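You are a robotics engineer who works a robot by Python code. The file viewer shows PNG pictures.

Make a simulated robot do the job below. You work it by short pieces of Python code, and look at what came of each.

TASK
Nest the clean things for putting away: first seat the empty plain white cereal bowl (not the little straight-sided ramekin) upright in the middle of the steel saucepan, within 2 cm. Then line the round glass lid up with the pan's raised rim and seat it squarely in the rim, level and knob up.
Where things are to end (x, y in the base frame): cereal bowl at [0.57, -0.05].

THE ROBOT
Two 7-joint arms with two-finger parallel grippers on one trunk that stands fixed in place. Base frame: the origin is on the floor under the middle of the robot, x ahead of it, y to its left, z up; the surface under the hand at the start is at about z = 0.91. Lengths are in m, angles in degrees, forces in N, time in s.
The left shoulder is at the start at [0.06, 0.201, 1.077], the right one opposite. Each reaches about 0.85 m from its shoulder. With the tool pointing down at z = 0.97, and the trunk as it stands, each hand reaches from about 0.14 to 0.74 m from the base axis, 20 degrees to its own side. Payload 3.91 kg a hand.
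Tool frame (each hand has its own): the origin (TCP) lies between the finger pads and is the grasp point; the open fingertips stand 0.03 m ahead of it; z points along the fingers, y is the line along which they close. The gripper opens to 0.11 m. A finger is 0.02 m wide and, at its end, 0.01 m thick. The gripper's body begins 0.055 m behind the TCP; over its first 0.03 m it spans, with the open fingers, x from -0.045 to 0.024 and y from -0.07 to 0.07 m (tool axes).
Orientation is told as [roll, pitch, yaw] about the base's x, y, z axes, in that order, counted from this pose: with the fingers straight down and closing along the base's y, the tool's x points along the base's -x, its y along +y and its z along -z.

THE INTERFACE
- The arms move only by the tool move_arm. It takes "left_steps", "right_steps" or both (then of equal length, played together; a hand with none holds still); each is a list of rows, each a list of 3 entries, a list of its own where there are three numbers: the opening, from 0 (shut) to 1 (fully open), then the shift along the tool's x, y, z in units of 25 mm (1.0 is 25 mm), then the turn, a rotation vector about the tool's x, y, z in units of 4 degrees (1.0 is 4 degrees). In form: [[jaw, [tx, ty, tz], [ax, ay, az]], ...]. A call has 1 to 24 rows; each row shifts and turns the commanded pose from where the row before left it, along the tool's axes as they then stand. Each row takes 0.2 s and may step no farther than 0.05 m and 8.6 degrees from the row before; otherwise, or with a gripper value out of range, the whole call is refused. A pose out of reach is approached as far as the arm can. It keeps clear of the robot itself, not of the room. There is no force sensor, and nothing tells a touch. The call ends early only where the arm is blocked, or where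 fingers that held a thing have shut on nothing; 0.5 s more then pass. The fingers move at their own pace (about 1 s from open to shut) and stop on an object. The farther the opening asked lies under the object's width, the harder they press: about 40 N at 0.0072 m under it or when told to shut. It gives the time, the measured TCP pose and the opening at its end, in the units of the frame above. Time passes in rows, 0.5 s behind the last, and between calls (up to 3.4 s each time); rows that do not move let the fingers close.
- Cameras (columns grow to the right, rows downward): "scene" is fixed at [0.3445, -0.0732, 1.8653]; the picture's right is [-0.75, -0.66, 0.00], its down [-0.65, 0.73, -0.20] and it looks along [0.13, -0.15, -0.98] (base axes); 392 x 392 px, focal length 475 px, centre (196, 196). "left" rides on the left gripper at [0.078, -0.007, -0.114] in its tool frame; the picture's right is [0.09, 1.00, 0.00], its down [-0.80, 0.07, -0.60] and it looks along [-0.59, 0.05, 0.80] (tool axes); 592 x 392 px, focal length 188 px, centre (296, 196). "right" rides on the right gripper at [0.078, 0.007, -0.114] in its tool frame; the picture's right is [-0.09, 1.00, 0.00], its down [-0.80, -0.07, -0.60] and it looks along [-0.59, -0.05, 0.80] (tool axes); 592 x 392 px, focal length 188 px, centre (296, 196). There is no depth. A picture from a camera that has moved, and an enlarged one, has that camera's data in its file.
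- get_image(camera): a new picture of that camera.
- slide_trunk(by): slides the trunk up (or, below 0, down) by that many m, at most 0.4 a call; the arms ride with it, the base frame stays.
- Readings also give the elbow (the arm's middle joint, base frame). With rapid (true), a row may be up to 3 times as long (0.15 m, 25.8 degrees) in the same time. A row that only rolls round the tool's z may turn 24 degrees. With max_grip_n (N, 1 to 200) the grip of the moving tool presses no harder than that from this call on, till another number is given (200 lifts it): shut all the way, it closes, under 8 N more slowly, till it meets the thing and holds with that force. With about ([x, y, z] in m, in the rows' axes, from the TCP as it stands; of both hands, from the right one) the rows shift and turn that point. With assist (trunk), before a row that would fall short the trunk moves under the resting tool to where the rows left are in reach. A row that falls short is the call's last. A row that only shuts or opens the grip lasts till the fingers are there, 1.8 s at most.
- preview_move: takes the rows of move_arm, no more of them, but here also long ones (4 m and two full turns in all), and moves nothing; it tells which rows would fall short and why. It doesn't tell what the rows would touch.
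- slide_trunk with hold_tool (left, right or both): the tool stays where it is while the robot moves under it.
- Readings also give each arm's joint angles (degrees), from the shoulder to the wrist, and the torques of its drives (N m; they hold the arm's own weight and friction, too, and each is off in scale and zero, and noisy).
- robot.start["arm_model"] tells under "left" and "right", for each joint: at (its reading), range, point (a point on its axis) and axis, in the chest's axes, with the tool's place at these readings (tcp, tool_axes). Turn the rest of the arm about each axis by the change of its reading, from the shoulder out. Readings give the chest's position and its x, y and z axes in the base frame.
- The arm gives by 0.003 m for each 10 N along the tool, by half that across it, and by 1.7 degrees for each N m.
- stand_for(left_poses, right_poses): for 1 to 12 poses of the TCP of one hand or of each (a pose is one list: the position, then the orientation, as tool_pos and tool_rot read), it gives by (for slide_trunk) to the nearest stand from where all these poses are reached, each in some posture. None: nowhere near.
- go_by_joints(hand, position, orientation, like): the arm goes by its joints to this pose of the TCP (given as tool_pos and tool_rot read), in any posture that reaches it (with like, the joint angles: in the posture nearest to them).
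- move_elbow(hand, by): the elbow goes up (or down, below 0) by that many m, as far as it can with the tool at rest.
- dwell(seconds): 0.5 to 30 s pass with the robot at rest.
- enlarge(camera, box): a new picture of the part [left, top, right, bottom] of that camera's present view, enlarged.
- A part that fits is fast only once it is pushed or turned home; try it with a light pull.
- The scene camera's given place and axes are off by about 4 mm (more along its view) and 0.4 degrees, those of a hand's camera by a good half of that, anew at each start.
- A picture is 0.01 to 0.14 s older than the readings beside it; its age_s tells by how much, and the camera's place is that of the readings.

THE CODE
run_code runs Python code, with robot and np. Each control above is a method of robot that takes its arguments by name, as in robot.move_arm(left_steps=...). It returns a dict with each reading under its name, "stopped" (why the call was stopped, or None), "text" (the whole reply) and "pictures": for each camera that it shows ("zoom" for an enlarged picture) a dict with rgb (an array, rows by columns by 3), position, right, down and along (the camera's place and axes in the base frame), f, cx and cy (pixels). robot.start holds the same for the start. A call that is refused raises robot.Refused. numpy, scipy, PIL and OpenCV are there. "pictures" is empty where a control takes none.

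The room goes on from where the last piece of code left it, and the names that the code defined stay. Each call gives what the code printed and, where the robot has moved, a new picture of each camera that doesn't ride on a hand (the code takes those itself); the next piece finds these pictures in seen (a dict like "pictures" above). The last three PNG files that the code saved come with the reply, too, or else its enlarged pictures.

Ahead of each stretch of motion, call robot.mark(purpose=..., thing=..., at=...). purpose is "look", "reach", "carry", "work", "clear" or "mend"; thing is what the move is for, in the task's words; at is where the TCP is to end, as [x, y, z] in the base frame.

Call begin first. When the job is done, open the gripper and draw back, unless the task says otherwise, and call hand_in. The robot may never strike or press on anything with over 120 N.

Request:
begin()

```text
The code runs in /workdir/runs/start0.
time: 0.0
left_tool_pos: [0.3753, 0.0323, 1.2208]
left_tool_rot: [0.0, 0.1, 0.0]
left_grip_width: 0.1101
left_joint angles: [-47.9, 19.4, -8.9, 79.8, -12.5, 93.8, 39.8]
left_joint torques: [-2.7, -7.25, 1.28, -6.79, 0.1, 0.05, 0.0]
left_elbow: [0.1374, 0.2309, 1.4068]
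right_tool_pos: [0.3688, -0.3589, 1.2384]
right_tool_rot: [0.1, 0.1, 0.0]
right_grip_width: 0.11
right_joint angles: [8.5, 0.2, 4.5, 78.7, -20.3, 99.0, -7.6]
right_joint torques: [-2.04, -7.13, 2.18, -5.85, 0.04, 0.0, 0.02]
right_elbow: [0.0601, -0.3153, 1.3956]
trunk travel left (down, up): [-0.521, 0.069]
chest position: [0.0011, 0.0002, 1.0778]
chest axes: [[1.0, 0.0, -0.0012], [0.0, 1.0, 0.0007], [0.0012, -0.0007, 1.0]]
at 0 s; pictures: scene
```

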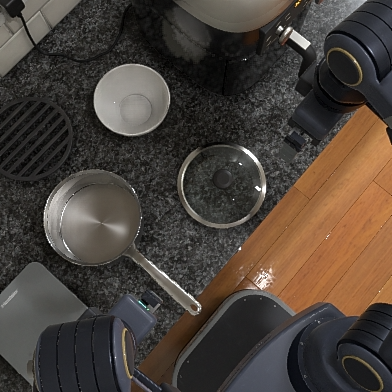

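```python
from PIL import Image
import json
print(robot.start.keys())
print(robot.start['arm_model'])
def save(p,name,s=1):
    im=Image.fromarray(np.asarray(p['rgb']).astype('uint8'))
    if s!=1: im=im.resize((int(im.width*s),int(im.height*s)),Image.LANCZOS)
    im.save(name)
S=robot.get_image(camera='scene')['pictures']['scene']
L=robot.get_image(camera='left')['pictures']['left']
R=robot.get_image(camera='right')['pictures']['right']
for p in (S,L,R): print({k:v for k,v in p.items() if k!='rgb'})
save(S,'s.png',2.5);save(L,'l.png',2);save(R,'r.png',2)
```

```text
dict_keys(['stopped', 'text', 'time', 'left_tool_pos', 'left_tool_rot', 'left_grip_width', 'left_joint angles', 'left_joint torques', 'left_elbow', 'right_tool_pos', 'right_tool_rot', 'right_grip_width', 'right_joint angles', 'right_joint torques', 'right_elbow', 'trunk travel left (down, up)', 'chest position', 'chest axes', 'pictures', 'arm_model'])
{'left': {'at': [-47.94, 19.38, -8.91, 79.84, -12.5, 93.81, 39.77], 'range': [[-129.0, 129.0], [-84.0, 118.0], [-147.0, 147.0], [2.0, 152.0], [-164.0, 164.0], [-115.0, 115.0], [-172.0, 172.0]], 'point': [[0.0589, 0.1469, -0.151], [0.0587, 0.2021, 0.0002], [0.0811, 0.2116, 0.0986], [0.1334, 0.2335, 0.3283], [0.2099, 0.1698, 0.3351], [0.3726, 0.0344, 0.3496], [0.3727, 0.0343, 0.2796]], 'axis': [[-0.0012, 0.3435, 0.9391], [0.7428, 0.6291, -0.2292], [-0.2211, -0.0928, -0.9709], [0.6359, 0.741, -0.2156], [-0.7668, 0.6382, -0.0682], [0.6397, 0.7686, 0.0004], [-0.0015, 0.0007, 1.0]], 'slides': [False, False, False, False, False, False, False], 'tcp': [0.373, 0.0342, 0.1446], 'tool_axes': [[-1.0, -0.0001, -0.0015], [0.0, 1.0, -0.0007], [0.0015, -0.0007, -1.0]]}, 'right': {'at': [8.52, 0.22, 4.53, 78.69, -20.26, 99.04, -7.56], 'range': [[-129.0, 129.0], [-84.0, 118.0],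 [-147.0, 147.0], [2.0, 152.0], [-164.0, 164.0], [-115.0, 115.0], [-172.0, 172.0]], 'point': [[0.0589, -0.1456, -0.1508], [0.0587, -0.2007, 0.0004], [0.0589, -0.2354, 0.0957], [0.0596, -0.3165, 0.318], [0.1573, -0.3295, 0.3338], [0.3649, -0.3571, 0.3675], [0.365, -0.3571, 0.2975]], 'axis': [[0.0012, 0.3423, -0.9396], [0.1477, 0.9292, 0.3387], [0.0026, -0.3428, 0.9394], [0.0691, 0.9372, 0.3418], [0.9788, -0.13, 0.1587], [0.1317, 0.9913, -0.0001], [0.0015, -0.0003, -1.0]], 'slides': [False, False, False, False, False, False, False], 'tcp': [0.3652, -0.3571, 0.1625], 'tool_axes': [[-1.0, 0.0, -0.0015], [0.0, 1.0, -0.0003], [0.0015, -0.0003, -1.0]]}}
{'position': array([ 0.3445, -0.0732,  1.8653]), 'right': array([-0.7485, -0.6632,  0.    ]), 'down': array([-0.65  ,  0.7337, -0.1978]), 'along': array([ 0.1312, -0.1481, -0.9802]), 'f': 474.6, 'cx': 196.0, 'cy': 196.0, 'age_s': 0.045}
{'position': array([0.2989, 0.0252, 1.3354]), 'right': array([-8.660e-02,  9.962e-01,  8.000e-04]), 'down': array([0.8018, 0.0692, 0.5935]), 'along': array([ 0.5912,  0.0522, -0.8048]), 'f': 188.2, 'cx': 296.0, 'cy': 196.0, 'age_s': 0.029}
{'position': array([ 0.2906, -0.3539,  1.3517]), 'right': array([0.0897, 0.996 , 0.0015]), 'down': array([ 0.8014, -0.073 ,  0.5937]), 'along': array([ 0.5914, -0.0521, -0.8046]), 'f': 188.2, 'cx': 296.0, 'cy': 196.0, 'age_s': 0.025}
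at 0 s; pictures: s.png, l.png, r.png
```

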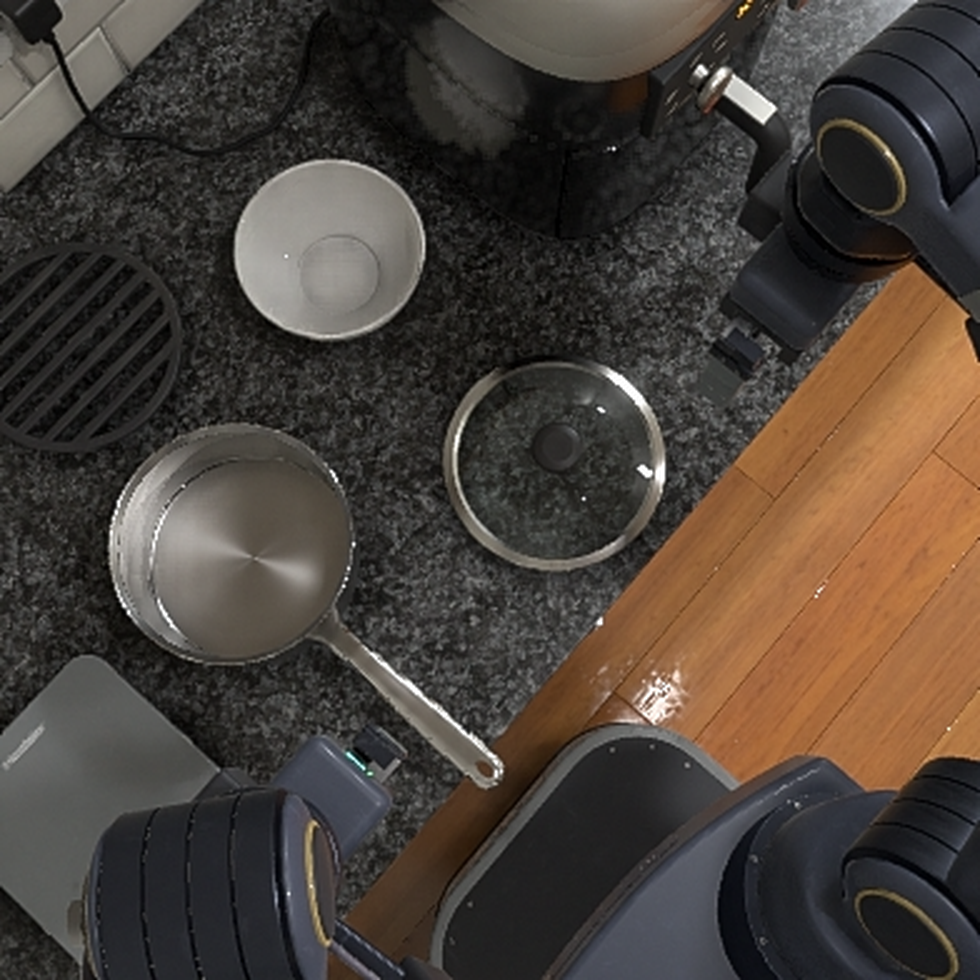

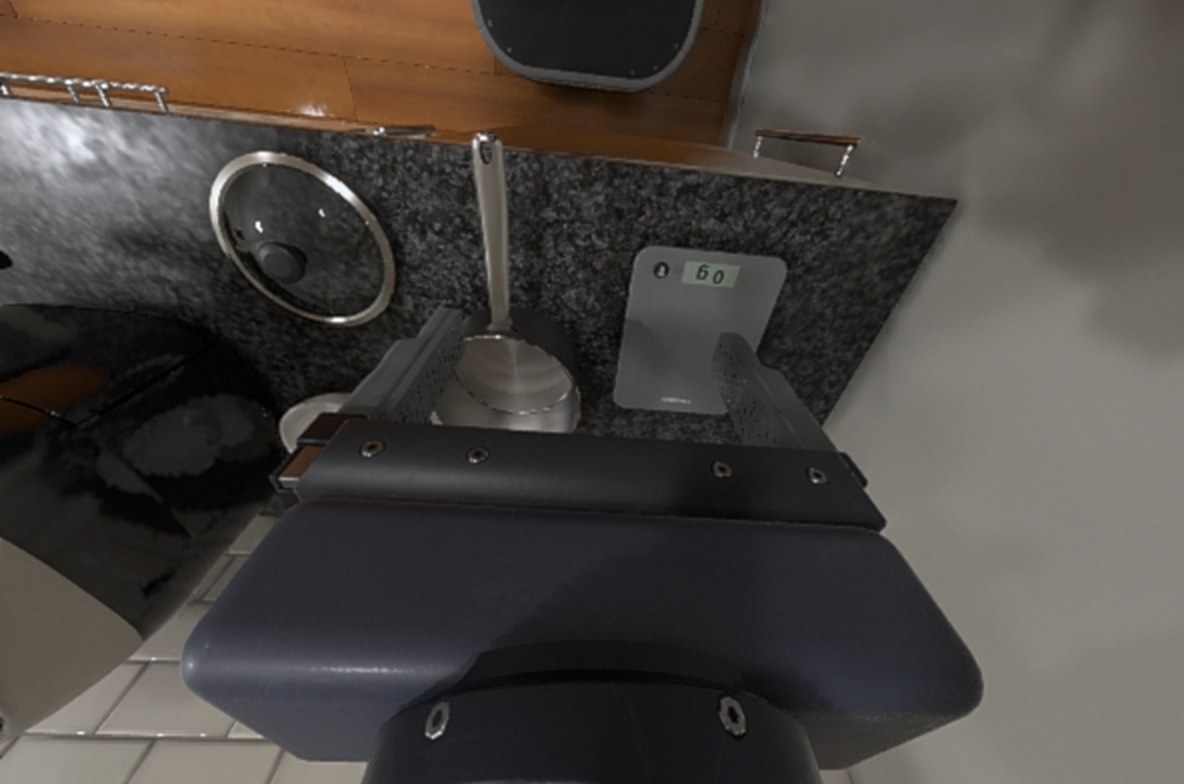

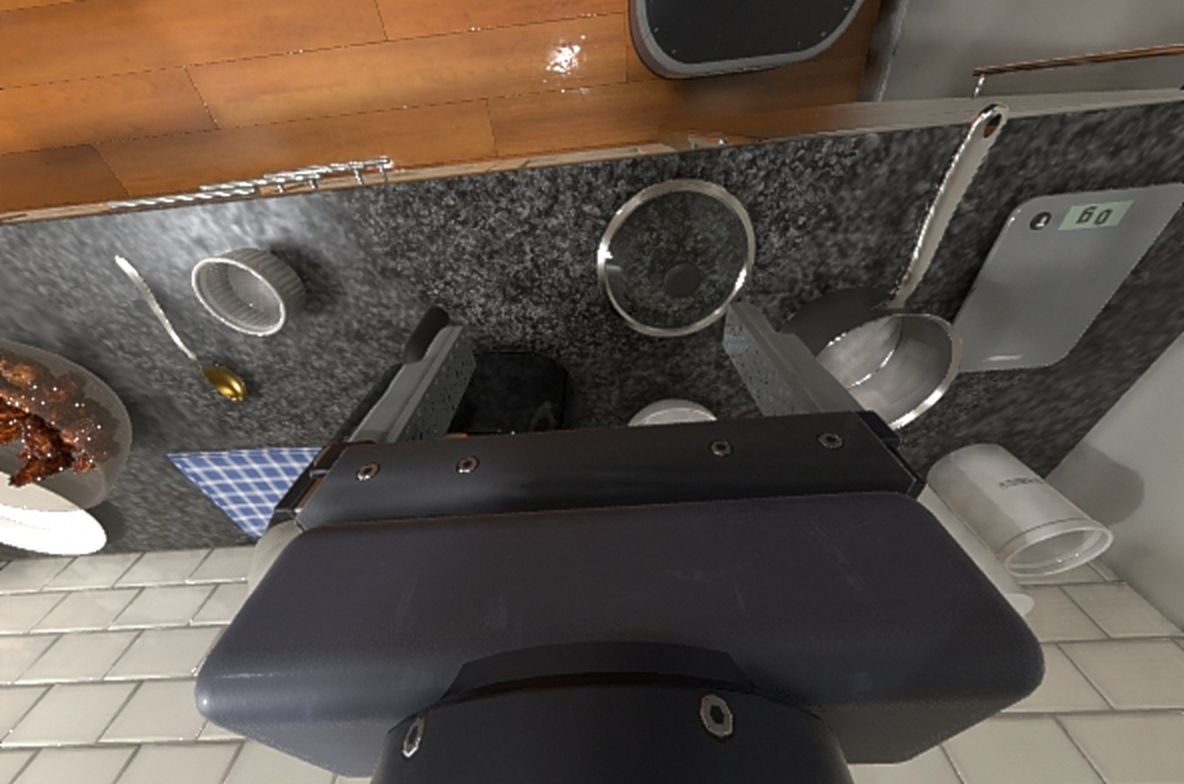

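```python
def zoom(cam,box):
    return robot.enlarge(camera=cam,box=box)['pictures']['zoom']
Zb=zoom('scene',[82,50,182,150]);Zp=zoom('scene',[33,158,153,278]);Zl=zoom('scene',[167,131,277,241])
for p in (Zb,Zp,Zl): print(p['rgb'].shape,{k:v for k,v in p.items() if k!='rgb'})
save(Zb,'a.png');save(Zp,'b.png');save(Zl,'c.png')
```

```text
(392, 392, 3) {'position': array([ 0.3445, -0.0732,  1.8653]), 'right': array([-0.7485, -0.6632,  0.    ]), 'down': array([-0.65  ,  0.7337, -0.1978]), 'along': array([ 0.1312, -0.1481, -0.9802]), 'f': 1860.4, 'cx': 446.9, 'cy': 572.3, 'age_s': 0.045}
(392, 392, 3) {'position': array([ 0.3445, -0.0732,  1.8653]), 'right': array([-0.7485, -0.6632,  0.    ]), 'down': array([-0.65  ,  0.7337, -0.1978]), 'along': array([ 0.1312, -0.1481, -0.9802]), 'f': 1550.3, 'cx': 532.5, 'cy': 124.1, 'age_s': 0.045}
(392, 392, 3) {'position': array([ 0.3445, -0.0732,  1.8653]), 'right': array([-0.7485, -0.6632,  0.    ]), 'down': array([-0.65  ,  0.7337, -0.1978]), 'along': array([ 0.1312, -0.1481, -0.9802]), 'f': 1691.3, 'cx': 103.3, 'cy': 231.6, 'age_s': 0.045}
at 0 s; pictures: a.png, b.png, c.png
```

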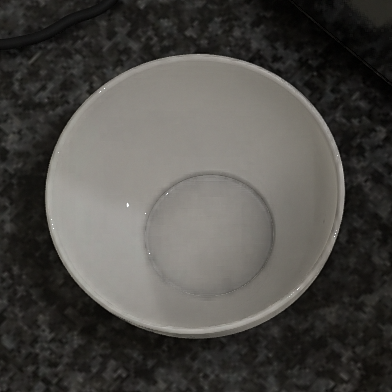

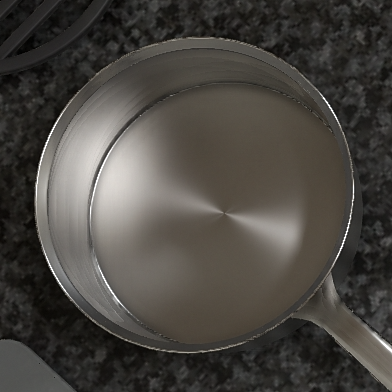

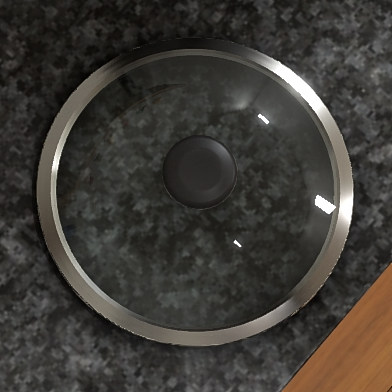

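```python
ZLl=zoom('left',[95,65,205,175]);ZLp=zoom('left',[190,130,300,240]);ZLb=zoom('left',[120,170,200,250])
ZRl=zoom('right',[285,78,391,184]);ZRp=zoom('right',[385,125,495,235]);ZRb=zoom('right',[300,170,380,250])
for p in (ZLl,ZRl): print(p['rgb'].shape,{k:v for k,v in p.items() if k!='rgb'})
def side(ps,name,s=2):
    ims=[Image.fromarray(np.asarray(p['rgb']).astype('uint8')) for p in ps]
    ims=[i.resize((int(i.width*s),int(i.height*s)),Image.LANCZOS) for i in ims]
    o=Image.new('RGB',(sum(i.width for i in ims),max(i.height for i in ims)));x=0
    for i in ims: o.paste(i,(x,0));x+=i.width
    o.save(name)
side([ZLl,ZRl],'a.png',1);side([ZLp,ZRp],'b.png',1);side([ZLb,ZRb],'c.png',1)
```

```text
(392, 592, 3) {'position': array([0.2989, 0.0252, 1.3354]), 'right': array([-8.660e-02,  9.962e-01,  8.000e-04]), 'down': array([0.8018, 0.0692, 0.5935]), 'along': array([ 0.5912,  0.0522, -0.8048]), 'f': 670.5, 'cx': 816.3, 'cy': 466.8, 'age_s': 0.029}
(392, 592, 3) {'position': array([ 0.2906, -0.3539,  1.3517]), 'right': array([0.0897, 0.996 , 0.0015]), 'down': array([ 0.8014, -0.073 ,  0.5937]), 'along': array([ 0.5914, -0.0521, -0.8046]), 'f': 695.8, 'cx': 140.7, 'cy': 436.4, 'age_s': 0.025}
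at 0 s; pictures: a.png, b.png, c.png
```

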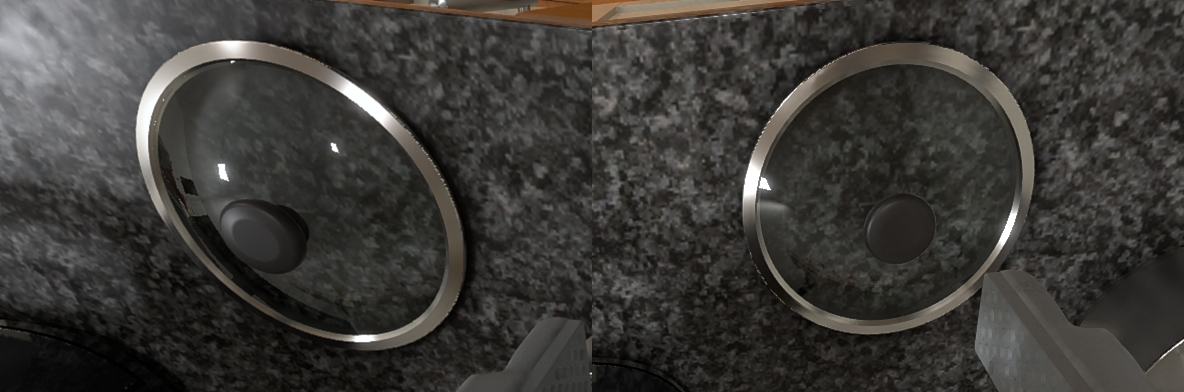

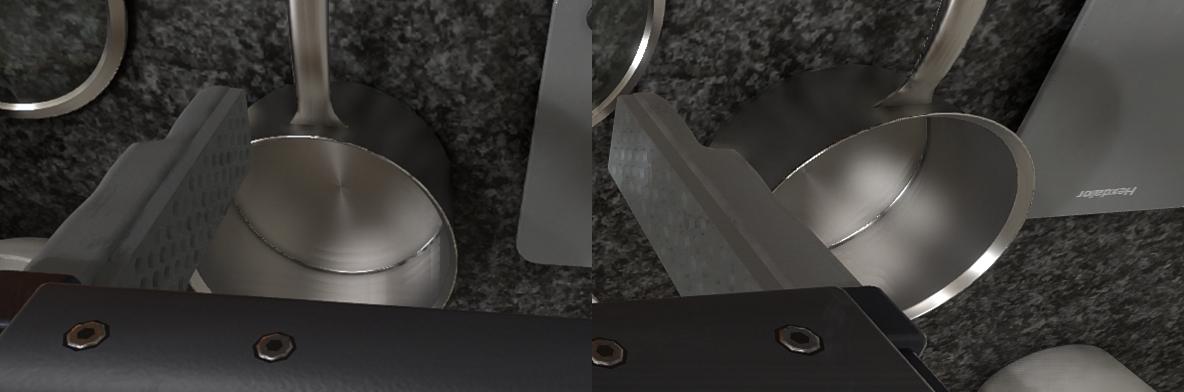

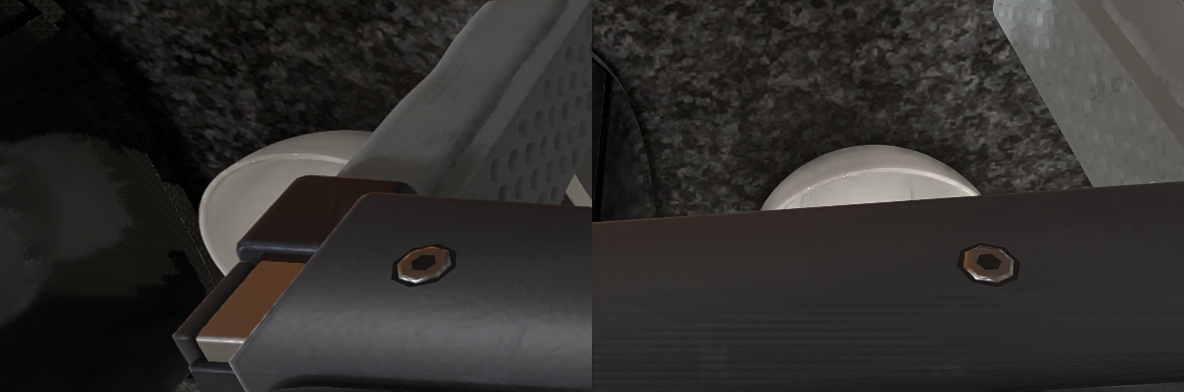

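```python
import cv2
from scipy.optimize import least_squares
from scipy.spatial.transform import Rotation as Rot, Slerp
def ray(p,u,v):
    d=np.array(p['along'])+np.array(p['right'])*(u-p['cx'])/p['f']+np.array(p['down'])*(v-p['cy'])/p['f']
    return np.array(p['position']),d/np.linalg.norm(d)
def onz(p,u,v,z):
    o,d=ray(p,u,v);return o+d*(z-o[2])/d[2]
def proj(p,X):
    X=np.atleast_2d(X)-np.array(p['position']);z=X@np.array(p['along'])
    return np.c_[p['cx']+p['f']*(X@np.array(p['right']))/z,p['cy']+p['f']*(X@np.array(p['down']))/z]
def tri(obs):
    A=np.zeros((3,3));b=np.zeros(3)
    for p,u,v in obs:
        o,d=ray(p,u,v);M=np.eye(3)-np.outer(d,d);A+=M;b+=M@o
    X=np.linalg.solve(A,b)
    return X,[np.round(proj(p,X)[0]-[u,v],1) for p,u,v in obs]
def circ(c,n=720):
    t=np.linspace(0,2*np.pi,n);return np.c_[c[0]+c[3]*np.cos(t),c[1]+c[3]*np.sin(t),np.full(n,c[2])]
def fitc(obs,c0,z=None):
    def res(c):
        r=[]
        zz=c[2] if z is None else z
        for p,pts in obs:
            for u,v in pts:
                X=onz(p,u,v,zz);r.append(np.hypot(X[0]-c[0],X[1]-c[1])-c[3])
        if z is not None: r.append(c[2]-z)
        return np.array(r)
    s=least_squares(res,c0);return s.x.round(4),round(float(np.sqrt(np.mean(s.fun**2))),5)
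def over(p,cs,s=1):
    im=np.ascontiguousarray(np.asarray(p['rgb']).astype('uint8')).copy()
    for c in cs:
        for u,v in proj(p,circ(c,90)):
            if 0<=u<im.shape[1] and 0<=v<im.shape[0]: im[int(v),int(u)]=(255,0,0)
    q=dict(p);q['rgb']=im;return q
lidS=[(37,195),(353,195),(195,346),(195,38),(80,85),(310,88),(85,302),(305,302)]
lidL=[(137,125),(232,40),(467,260),(372,351),(375,96),(200,263),(155,72),(438,322)]
lidR=[(742-592,200),(1035-592,160),(912-592,42),(868-592,334),(790-592,93),(1000-592,78),(775-592,290)]
lid,e=fitc([(Zl,lidS),(ZLl,lidL),(ZRl,lidR)],[.45,-.25,.92,.09]);print('lid',lid,e)
for o in [(Zl,lidS),(ZLl,lidL),(ZRl,lidR)]: print(fitc([o],lid,lid[2]))
print('knob',tri([(Zl,200,170),(ZLl,251,240),(ZRl,901-592,233)]))
panS=[(35,200),(354,195),(197,37),(195,353),(80,85),(310,85),(85,310),(290,318)]
panL=[(300,135),(458,262),(400,166),(445,306),(255,140),(440,208)]
panR=[(950-592,112),(1035-592,185),(915-592,319),(775-592,189),(850-592,137),(1015-592,133),(990-592,270)]
pan,e=fitc([(Zp,panS),(ZLp,panL),(ZRp,panR)],[.57,-.05,1.0,.09]);print('pan',pan,e)
for o in [(Zp,panS),(ZLp,panL),(ZRp,panR)]: print(fitc([o],pan,pan[2]))
print('panbottom',tri([(Zp,224,213),(ZLp,341,187)]))
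bS=[(46,200),(345,195),(195,54),(195,334),(90,94),(300,94),(90,296),(300,296)]
bL=[(199,215),(290,152),(340,159),(235,165),(222,270)]
bR=[(880-592,167),(790-592,200),(975-592,193),(830-592,176),(940-592,175)]
bowl,e=fitc([(Zb,bS),(ZLb,bL),(ZRb,bR)],[.65,-.25,.98,.07]);print('bowl',bowl,e)
side([over(Zl,[lid]),over(ZLl,[lid]),over(ZRl,[lid])],'a.png',1)
side([over(Zp,[pan]),over(ZLp,[pan]),over(ZRp,[pan])],'b.png',1)
side([over(Zb,[bowl]),over(ZLb,[bowl]),over(ZRb,[bowl])],'c.png',1)
```

```text
lid [ 0.4447 -0.2703  0.9147  0.0907] 0.00246
(array([ 0.4489, -0.2705,  0.9147,  0.091 ]), 0.0002)
(array([ 0.4438, -0.2712,  0.9147,  0.0903]), 0.00091)
(array([ 0.441 , -0.2698,  0.9147,  0.0901]), 0.00057)
knob (array([ 0.4440647 , -0.2710421 ,  0.96506629]), [array([7. , 3.4]), array([4.8, 1.3]), array([-0.8,  6.3])])
pan [ 0.5769 -0.0503  0.9943  0.0903] 0.00256
(array([ 0.5792, -0.0482,  0.9943,  0.0906]), 0.001)
(array([ 0.5782, -0.0543,  0.9943,  0.0908]), 0.00028)
(array([ 0.5731, -0.0486,  0.9943,  0.09  ]), 0.00042)
panbottom (array([ 0.57716915, -0.05066928,  0.90983287]), [array([ 4.3, -1.6]), array([3.4, 1.9])])
bowl [ 0.6902 -0.2731  0.9692  0.0787] 0.00266
at 0 s; pictures: a.png, b.png, c.png
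```

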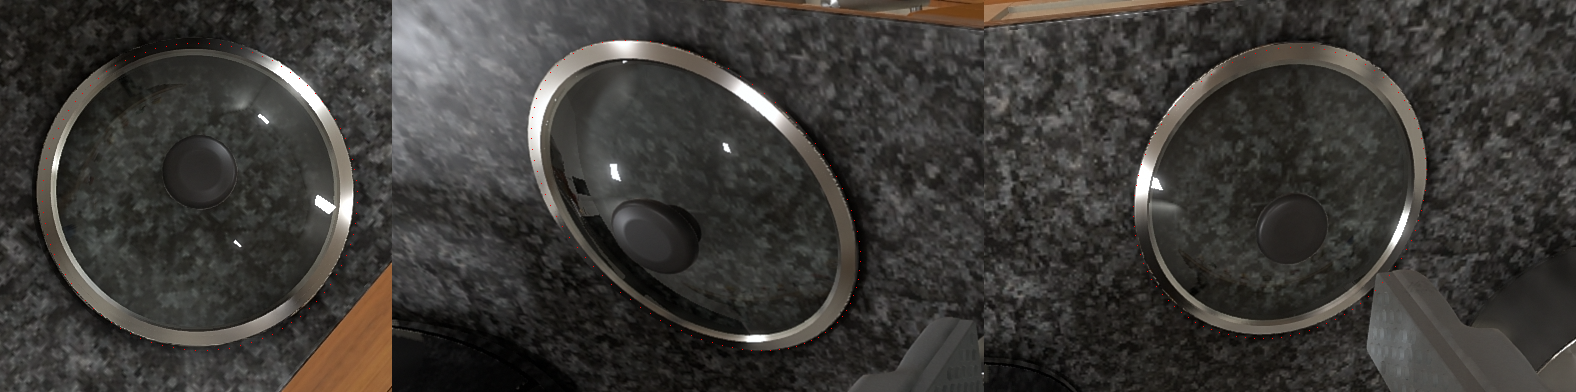

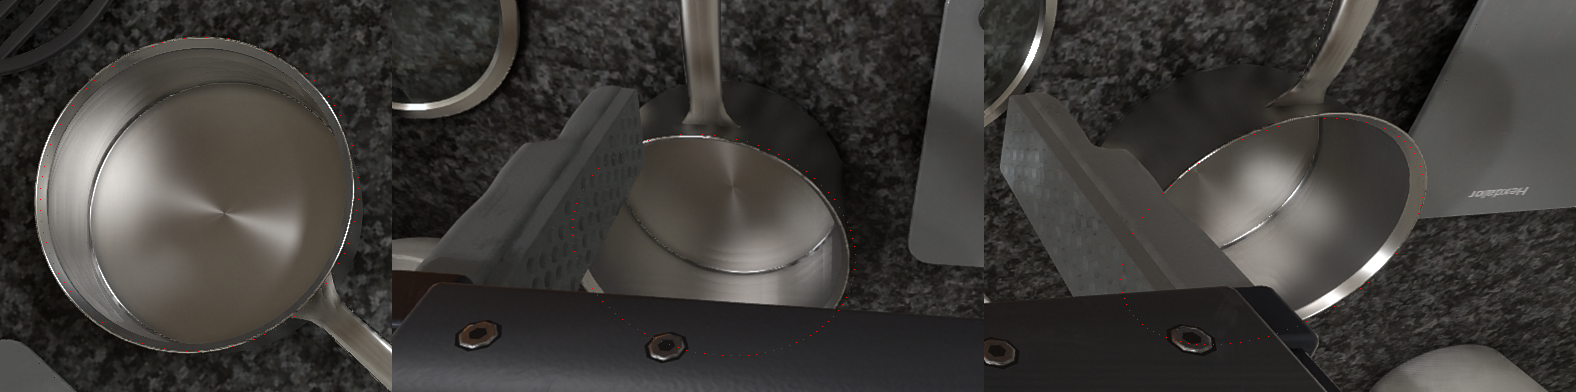

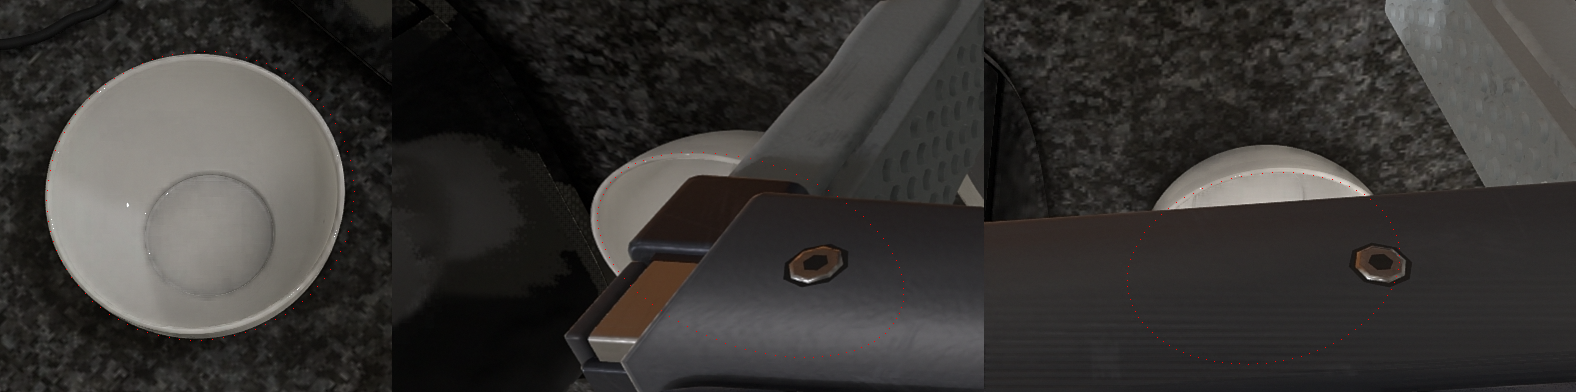

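```python
F1=zoom('right',[330,135,470,228]);F2=zoom('right',[130,140,270,233])
side([F1],'a.png',2);side([F2],'b.png',2)
Z1=zoom('scene',[120,0,330,210]);side([Z1],'c.png',2.5)
for p in (F1,F2): print({k:v for k,v in p.items() if k!='rgb'})
```

```text
{'position': array([ 0.2906, -0.3539,  1.3517]), 'right': array([0.0897, 0.996 , 0.0015]), 'down': array([ 0.8014, -0.073 ,  0.5937]), 'along': array([ 0.5914, -0.0521, -0.8046]), 'f': 793.1, 'cx': -142.4, 'cy': 257.1, 'age_s': 0.025}
{'position': array([ 0.2906, -0.3539,  1.3517]), 'right': array([0.0897, 0.996 , 0.0015]), 'down': array([ 0.8014, -0.073 ,  0.5937]), 'along': array([ 0.5914, -0.0521, -0.8046]), 'f': 793.1, 'cx': 700.6, 'cy': 236.0, 'age_s': 0.025}
at 0 s; pictures: a.png, b.png, c.png
```

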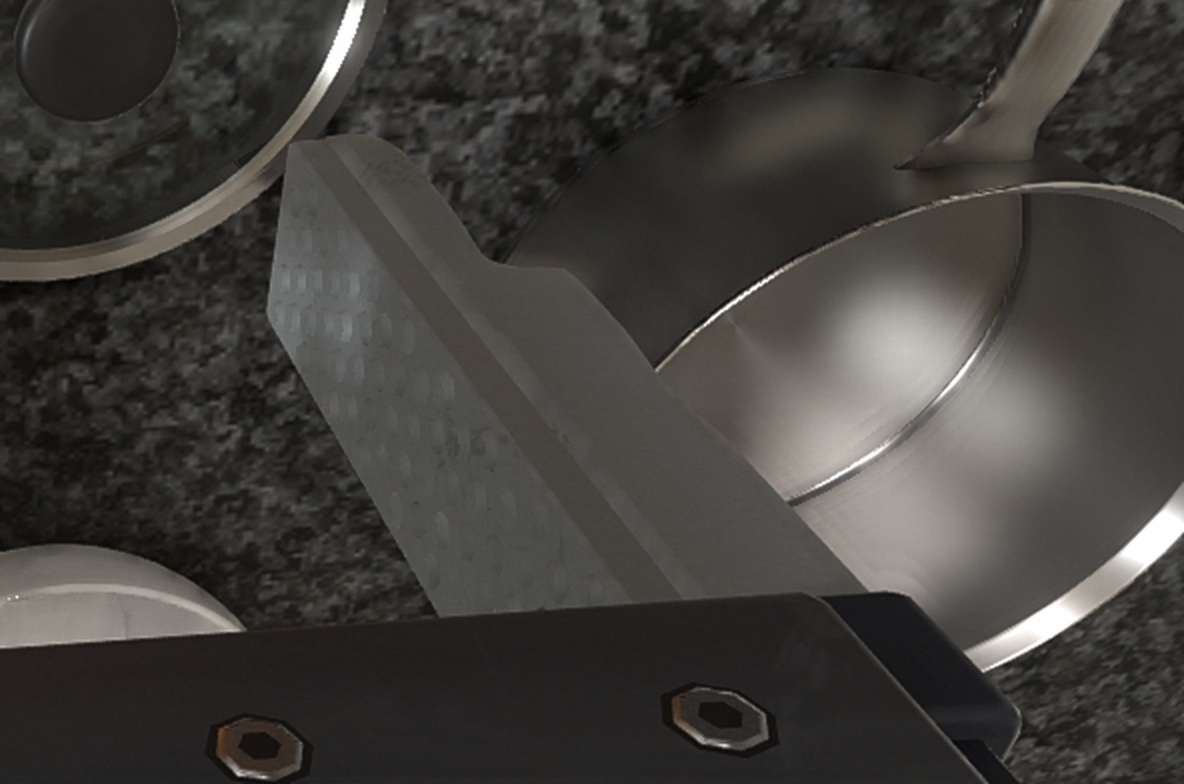

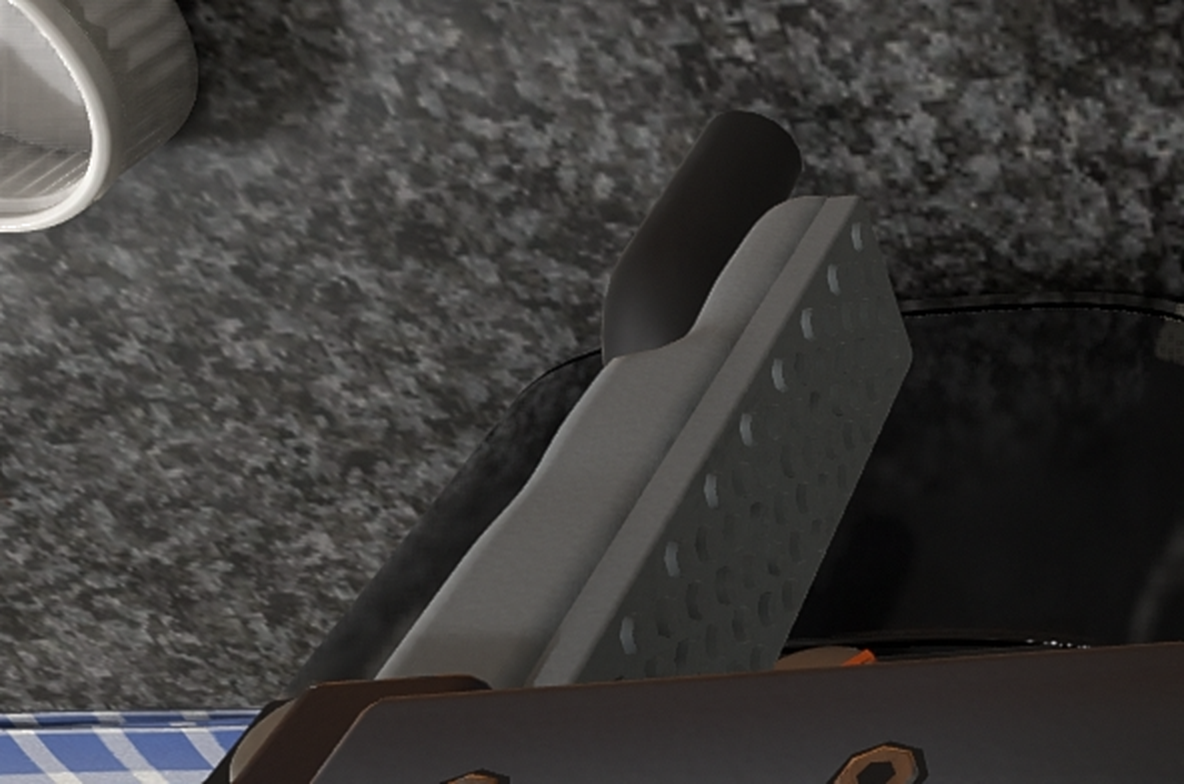

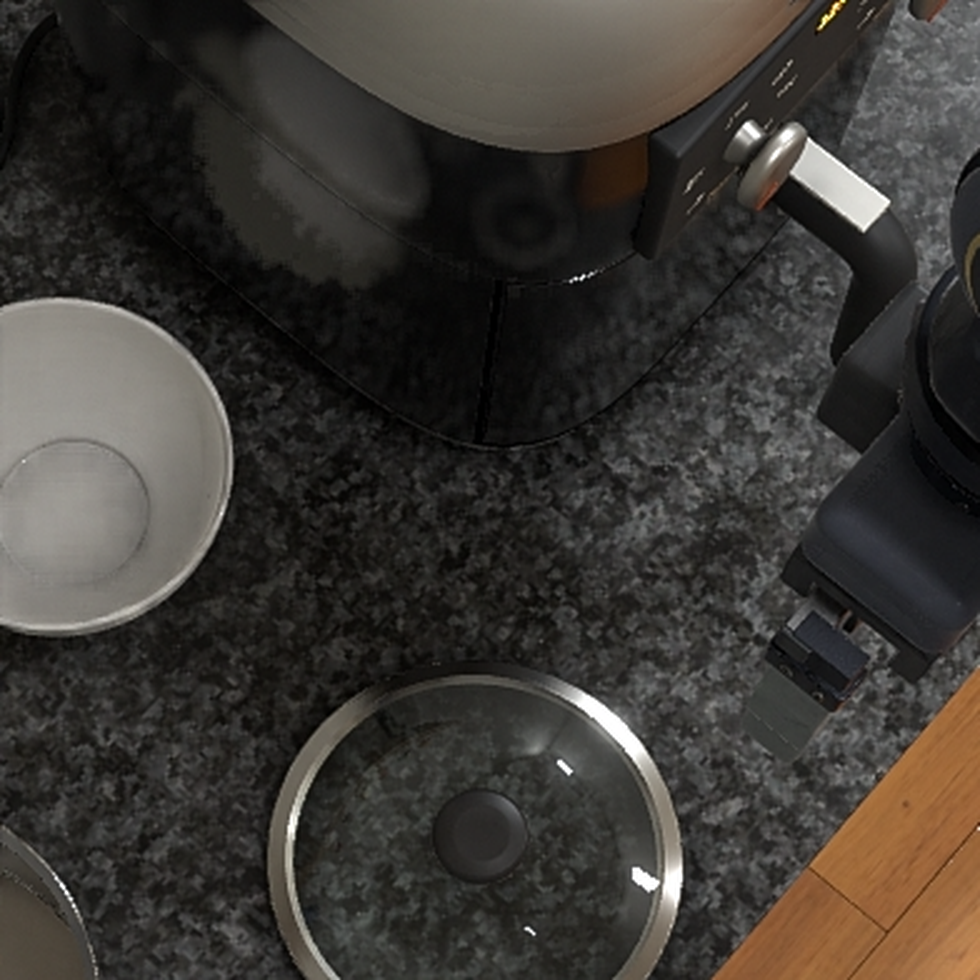

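```python
R0=np.diag([-1.,1,-1])
def Rm(rpy): return Rot.from_euler('xyz',rpy,degrees=True).as_matrix()@R0
def rpy(M): return Rot.from_matrix(M@R0.T).as_euler('xyz',degrees=True)
st=robot.start
Rr=Rm(st['right_tool_rot']);Pr=np.array(st['right_tool_pos'])
def intool(p,u,v,P,Rr,ax,val):
    o,d=ray(p,u,v);o=Rr.T@(o-P);d=Rr.T@d
    return o+d*(val-o[ax])/d[ax]
print('pad corners +y',[intool(F1,u/2,v/2,Pr,Rr,1,.055).round(4) for u,v in [(290,143),(267,315),(440,615),(620,600)]])
print('pad corners -y',[intool(F2,u/2,v/2,Pr,Rr,1,-.055).round(4) for u,v in [(860,196),(913,355),(775,668),(578,682)]])
for u,v in [(290,143),(370,135),(405,155),(490,262),(565,268),(655,370),(690,412),(868,588),(620,600)]: print(intool(F1,u/2,v/2,Pr,Rr,0,.012).round(4))
for u,v in [(860,196),(795,198),(760,220),(688,335),(610,360),(530,480),(378,678),(578,682)]: print(intool(F2,u/2,v/2,Pr,Rr,0,.012).round(4))
print('fryer base',[onz(Z1,u/2.5,v/2.5,.915).round(3) for u,v in [(150,220),(380,405),(490,448),(600,415),(780,230)]])
def rect(p,z,x0=.35,x1=.80,y0=-.5,y1=.1,res=.0007):
    xs=np.arange(x1,x0,-res);ys=np.arange(y1,y0,-res)
    X,Y=np.meshgrid(xs,ys,indexing='ij')
    uv=proj(p,np.c_[X.ravel(),Y.ravel(),np.full(X.size,z)])-0.5
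    return cv2.remap(np.asarray(p['rgb']).astype('uint8'),uv[:,0].reshape(X.shape).astype('float32'),uv[:,1].reshape(X.shape).astype('float32'),cv2.INTER_CUBIC),xs,ys
def mosaic(cam,box,k=4):
    # high resolution picture out of tiles
    base=robot.get_image(camera=cam)['pictures'][cam]
    H,W=base['rgb'].shape[:2];tw,th=W//k,H//k
    out=cv2.resize(np.asarray(base['rgb']).astype('uint8'),(W*k,H*k),interpolation=cv2.INTER_CUBIC)
    for i in range(k):
        for j in range(k):
            b=[j*tw,i*th,(j+1)*tw,(i+1)*th]
            if b[2]<=box[0] or b[0]>=box[2] or b[3]<=box[1] or b[1]>=box[3]: continue
            z=zoom(cam,b);out[i*H:(i+1)*H,j*W:(j+1)*W]=z['rgb']
    q=dict(base);q['rgb']=out;q['f']=z['f'];q['cx']=base['cx']*k;q['cy']=base['cy']*k
    return q
MS=mosaic('scene',[0,0,392,392]);ML=mosaic('left',[0,0,444,250]);MR=mosaic('right',[148,0,592,250])
print(MS['f'],ML['f'])
for n,p in zip('abc',(MS,ML,MR)): Image.fromarray(rect(p,.91)[0]).save(n+'.png')
```

```text
pad corners +y [array([0.0111, 0.055 , 0.0316]), array([-0.0079,  0.055 ,  0.0317]), array([-0.0075,  0.055 , -0.0171]), array([ 0.0114,  0.055 , -0.0379])]
pad corners -y [array([ 0.0115, -0.055 ,  0.0302]), array([-0.0075, -0.055 ,  0.0306]), array([-0.0083, -0.055 , -0.0167]), array([ 0.0107, -0.055 , -0.0379])]
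[0.012  0.0544 0.0298]
[0.012  0.062  0.0301]
[0.012  0.0635 0.0251]
[0.012  0.0631 0.0039]
[0.012  0.0683 0.002 ]
[ 0.012   0.0681 -0.0138]
[ 0.012   0.0679 -0.0194]
[ 0.012   0.0689 -0.0391]
[ 0.012   0.0545 -0.0386]
[ 0.012  -0.0546  0.0292]
[ 0.012  -0.0614  0.03  ]
[ 0.012  -0.0636  0.0257]
[ 0.012  -0.0628  0.0043]
[ 0.012  -0.0685  0.001 ]
[ 0.012  -0.0677 -0.0161]
[ 0.012  -0.0681 -0.0377]
[ 0.012  -0.0538 -0.0394]
fryer base [array([ 0.763, -0.401,  0.915]), array([ 0.621, -0.403,  0.915]), array([ 0.57 , -0.421,  0.915]), array([ 0.543, -0.466,  0.915]), array([ 0.539, -0.593,  0.915])]
1898.3 752.6
at 0 s; pictures: a.png, b.png, c.png
```

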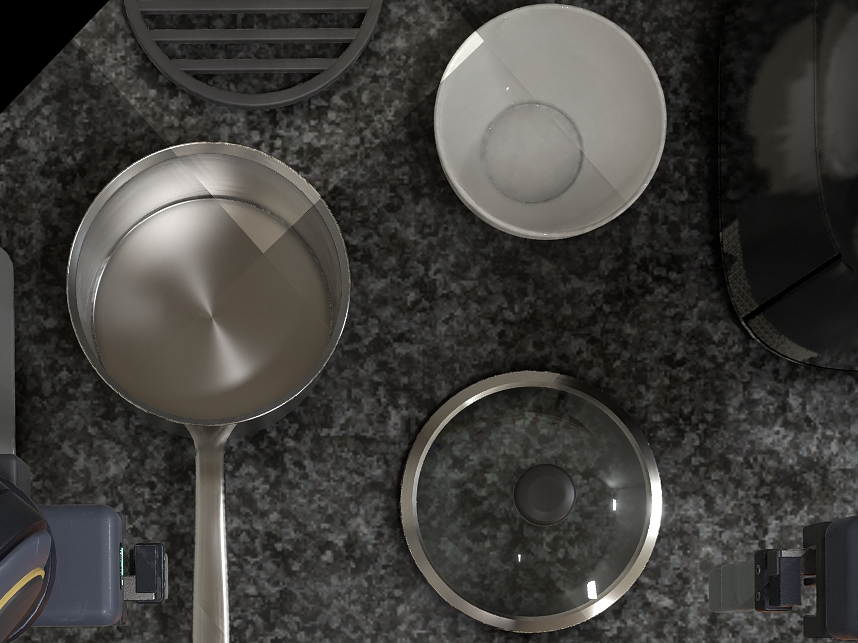

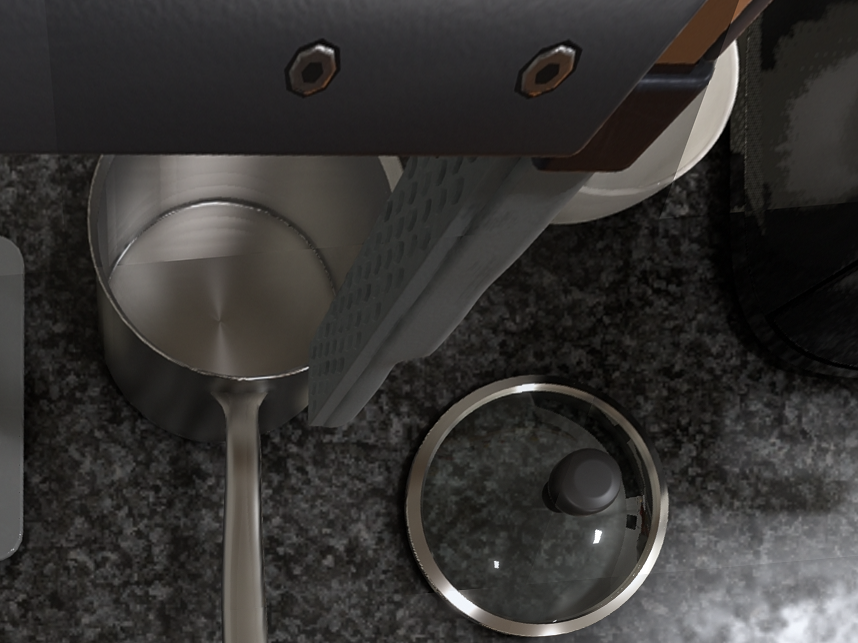

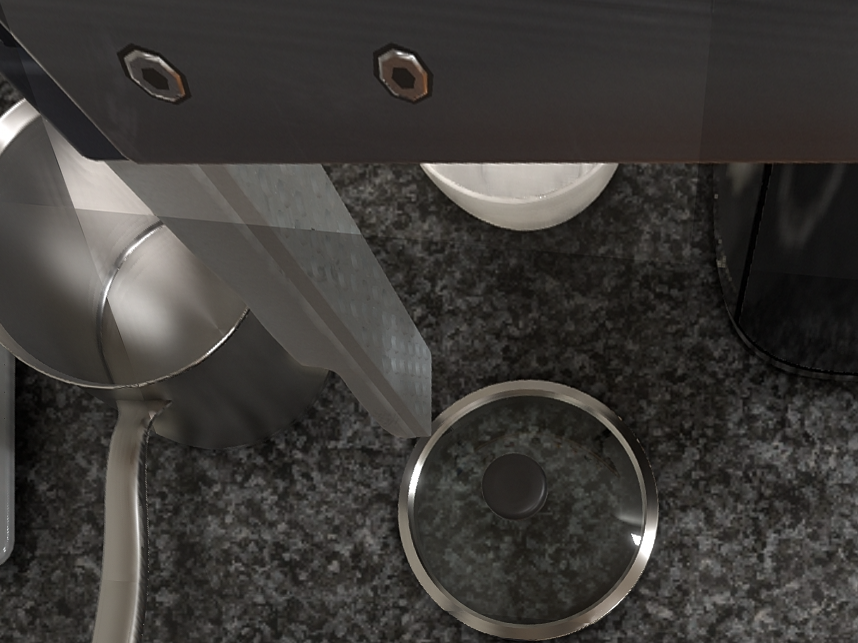

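```python
def hp(im):
    g=cv2.cvtColor(im,cv2.COLOR_RGB2GRAY).astype('float32');g=np.log(g+8)
    return cv2.GaussianBlur(g,(0,0),1.2)-cv2.GaussianBlur(g,(0,0),6)
def match(pa,pb,z=.91,excl=(),thr=.6,box=(.345,.85,-.55,.12),h=22,s=22,step=36):
    A,xs,ys=rect(pa,z,*box);B,_,_=rect(pb,z,*box);a=hp(A);b=hp(B);out=[]
    for i in range(h+s,a.shape[0]-h-s,step):
        for j in range(h+s,a.shape[1]-h-s,step):
            x,y=xs[i],ys[j]
            if any(np.hypot(x-e[0],y-e[1])<e[2] for e in excl): continue
            t=a[i-h:i+h+1,j-h:j+h+1];w=b[i-h-s:i+h+s+1,j-h-s:j+h+s+1]
            if A[i-h:i+h+1,j-h:j+h+1].max(2).min()==0 or t.std()<.05: continue
            m=cv2.matchTemplate(w,t,cv2.TM_CCOEFF_NORMED);k,l=np.unravel_index(m.argmax(),m.shape)
            if m.max()<thr or k in(0,2*s) or l in(0,2*s): continue
            m2=m.copy();m2[max(0,k-5):k+6,max(0,l-5):l+6]=-1
            if m2.max()>m.max()*.6: continue
            dk=.5*(m[k-1,l]-m[k+1,l])/(m[k-1,l]-2*m[k,l]+m[k+1,l]);dl=.5*(m[k,l-1]-m[k,l+1])/(m[k,l-1]-2*m[k,l]+m[k,l+1])
            xb=x-(k+dk-s)*.0007;yb=y-(l+dl-s)*.0007
            out.append((proj(pa,[x,y,z])[0],proj(pb,[xb,yb,z])[0],(x,y,xb-x,yb-y)))
    return out
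EX=[(.445,-.27,.11),(.585,-.05,.12),(.70,-.28,.11)]
mSL=match(MS,ML,excl=EX);mSR=match(MS,MR,excl=EX);mLR=match(ML,MR,excl=EX)
for m in (mSL,mSR,mLR):
    d=np.array([x[2] for x in m]);print(len(m),d.mean(0).round(4),d.std(0).round(4))
def corr(p,c):
    q=dict(p);A=np.array([p['right'],p['down'],p['along']]).T
    q['position']=np.array(p['position'])+A@c[:3]
    B=A@Rot.from_rotvec(c[3:6]).as_matrix();q['right'],q['down'],q['along']=B.T
    return q
def onzv(p,uv,z):
    uv=np.asarray(uv,float);d=np.array(p['along'])+np.outer((uv[:,0]-p['cx'])/p['f'],p['right'])+np.outer((uv[:,1]-p['cy'])/p['f'],p['down'])
    o=np.array(p['position']);return o+d*((z-o[2])/d[:,2])[:,None]
PAIRS=[('scene',MS,'left',ML,mSL),('scene',MS,'right',MR,mSR),('left',ML,'right',MR,mLR)]
def bundle():
    idx={'scene':0,'left':6,'right':12}
    sig=np.r_[[.003,.003,.006],[np.radians(.3)]*3,([.0017,.0017,.003]+[np.radians(.18)]*3)*2]
    def res(x):
        r=[x[:18]/sig,[(x[18]-.91)/.004]]
        for na,pa,nb,pb,m in PAIRS:
            a=onzv(corr(pa,x[idx[na]:idx[na]+6]),[k[0] for k in m],x[18]);b=onzv(corr(pb,x[idx[nb]:idx[nb]+6]),[k[1] for k in m],x[18])
            r.append(((a-b)[:,:2]/.0006).ravel())
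        return np.concatenate(r)
    s=least_squares(res,np.r_[np.zeros(18),.91],loss='soft_l1',x_scale=np.r_[sig,.004],f_scale=2)
    print('rms mm',np.sqrt(np.mean(s.fun[19:]**2))*.6,'z',s.x[18])
    C={n:s.x[i:i+6] for n,i in idx.items()}
    for n in C: print(n,(C[n][:3]*1000).round(1),np.degrees(C[n][3:]).round(2))
    return C,s.x[18]
C,ZT=bundle()
cs=lambda p:corr(p,C['scene']);cl=lambda p:corr(p,C['left']);cr=lambda p:corr(p,C['right'])
def refit():
    global lid,pan,bowl
    lid,e=fitc([(cs(Zl),lidS),(cl(ZLl),lidL),(cr(ZRl),lidR)],[.45,-.25,.92,.09]);print('lid',lid,e)
    print('knob',tri([(cs(Zl),200,170),(cl(ZLl),251,240),(cr(ZRl),901-592,233)]))
    pan,e=fitc([(cs(Zp),panS),(cl(ZLp),panL),(cr(ZRp),panR)],[.57,-.05,1.0,.09]);print('pan',pan,e)
    print('panbottom',tri([(cs(Zp),224,213),(cl(ZLp),341,187),(cr(F1),735/2,322/2)]))
    bowl,e=fitc([(cs(Zb),bS),(cl(ZLb),bL),(cr(ZRb),bR)],[.65,-.25,.98,.07]);print('bowl',bowl,e)
refit()
```

```text
71 [ 5.054e-01 -2.505e-01 -6.000e-03 -2.000e-04] [0.07   0.193  0.0024 0.0032]
73 [ 0.503  -0.276  -0.0096 -0.0025] [0.0704 0.1647 0.0017 0.0032]
74 [ 0.4827 -0.2656 -0.0033 -0.0029] [0.0615 0.1919 0.0011 0.0013]
rms mm 0.07551109723165582 z 0.9072493267403515
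scene [ 0.6  1.3 10.1] [-0.15  0.24  0.5 ]
left [ 0.4 -0.4 -1.8] [ 0.13  0.18 -0.09]
right [-0.3  1.6 -0.5] [0.01 0.13 0.24]
lid [ 0.4421 -0.269   0.9167  0.0899] 0.00076
knob (array([ 0.44145672, -0.26960151,  0.96770906]), [array([ 1.8, -0.9]), array([1.6, 0.4]), array([0.8, 0.3])])
pan [ 0.5716 -0.0513  1.0009  0.089 ] 0.00076
panbottom (array([ 0.57211709, -0.05106682,  0.91168194]), [array([0.2, 0.5]), array([ 0.2, -0.5]), array([-0.3,  1.2])])
bowl [ 0.6816 -0.2719  0.9746  0.075 ] 0.00076
at 0 s; pictures: none, as the robot has not moved
```

```python
A1=zoom('right',[425,145,495,220]);A2=zoom('scene',[38,165,104,231]);A3=zoom('right',[305,190,365,220]);A4=zoom('left',[130,188,190,232])
side([A1],'a.png',2);side([A2],'b.png',2);side([A3,A4],'c.png',1.5)
```

```text
at 0 s; pictures: a.png, b.png, c.png
```

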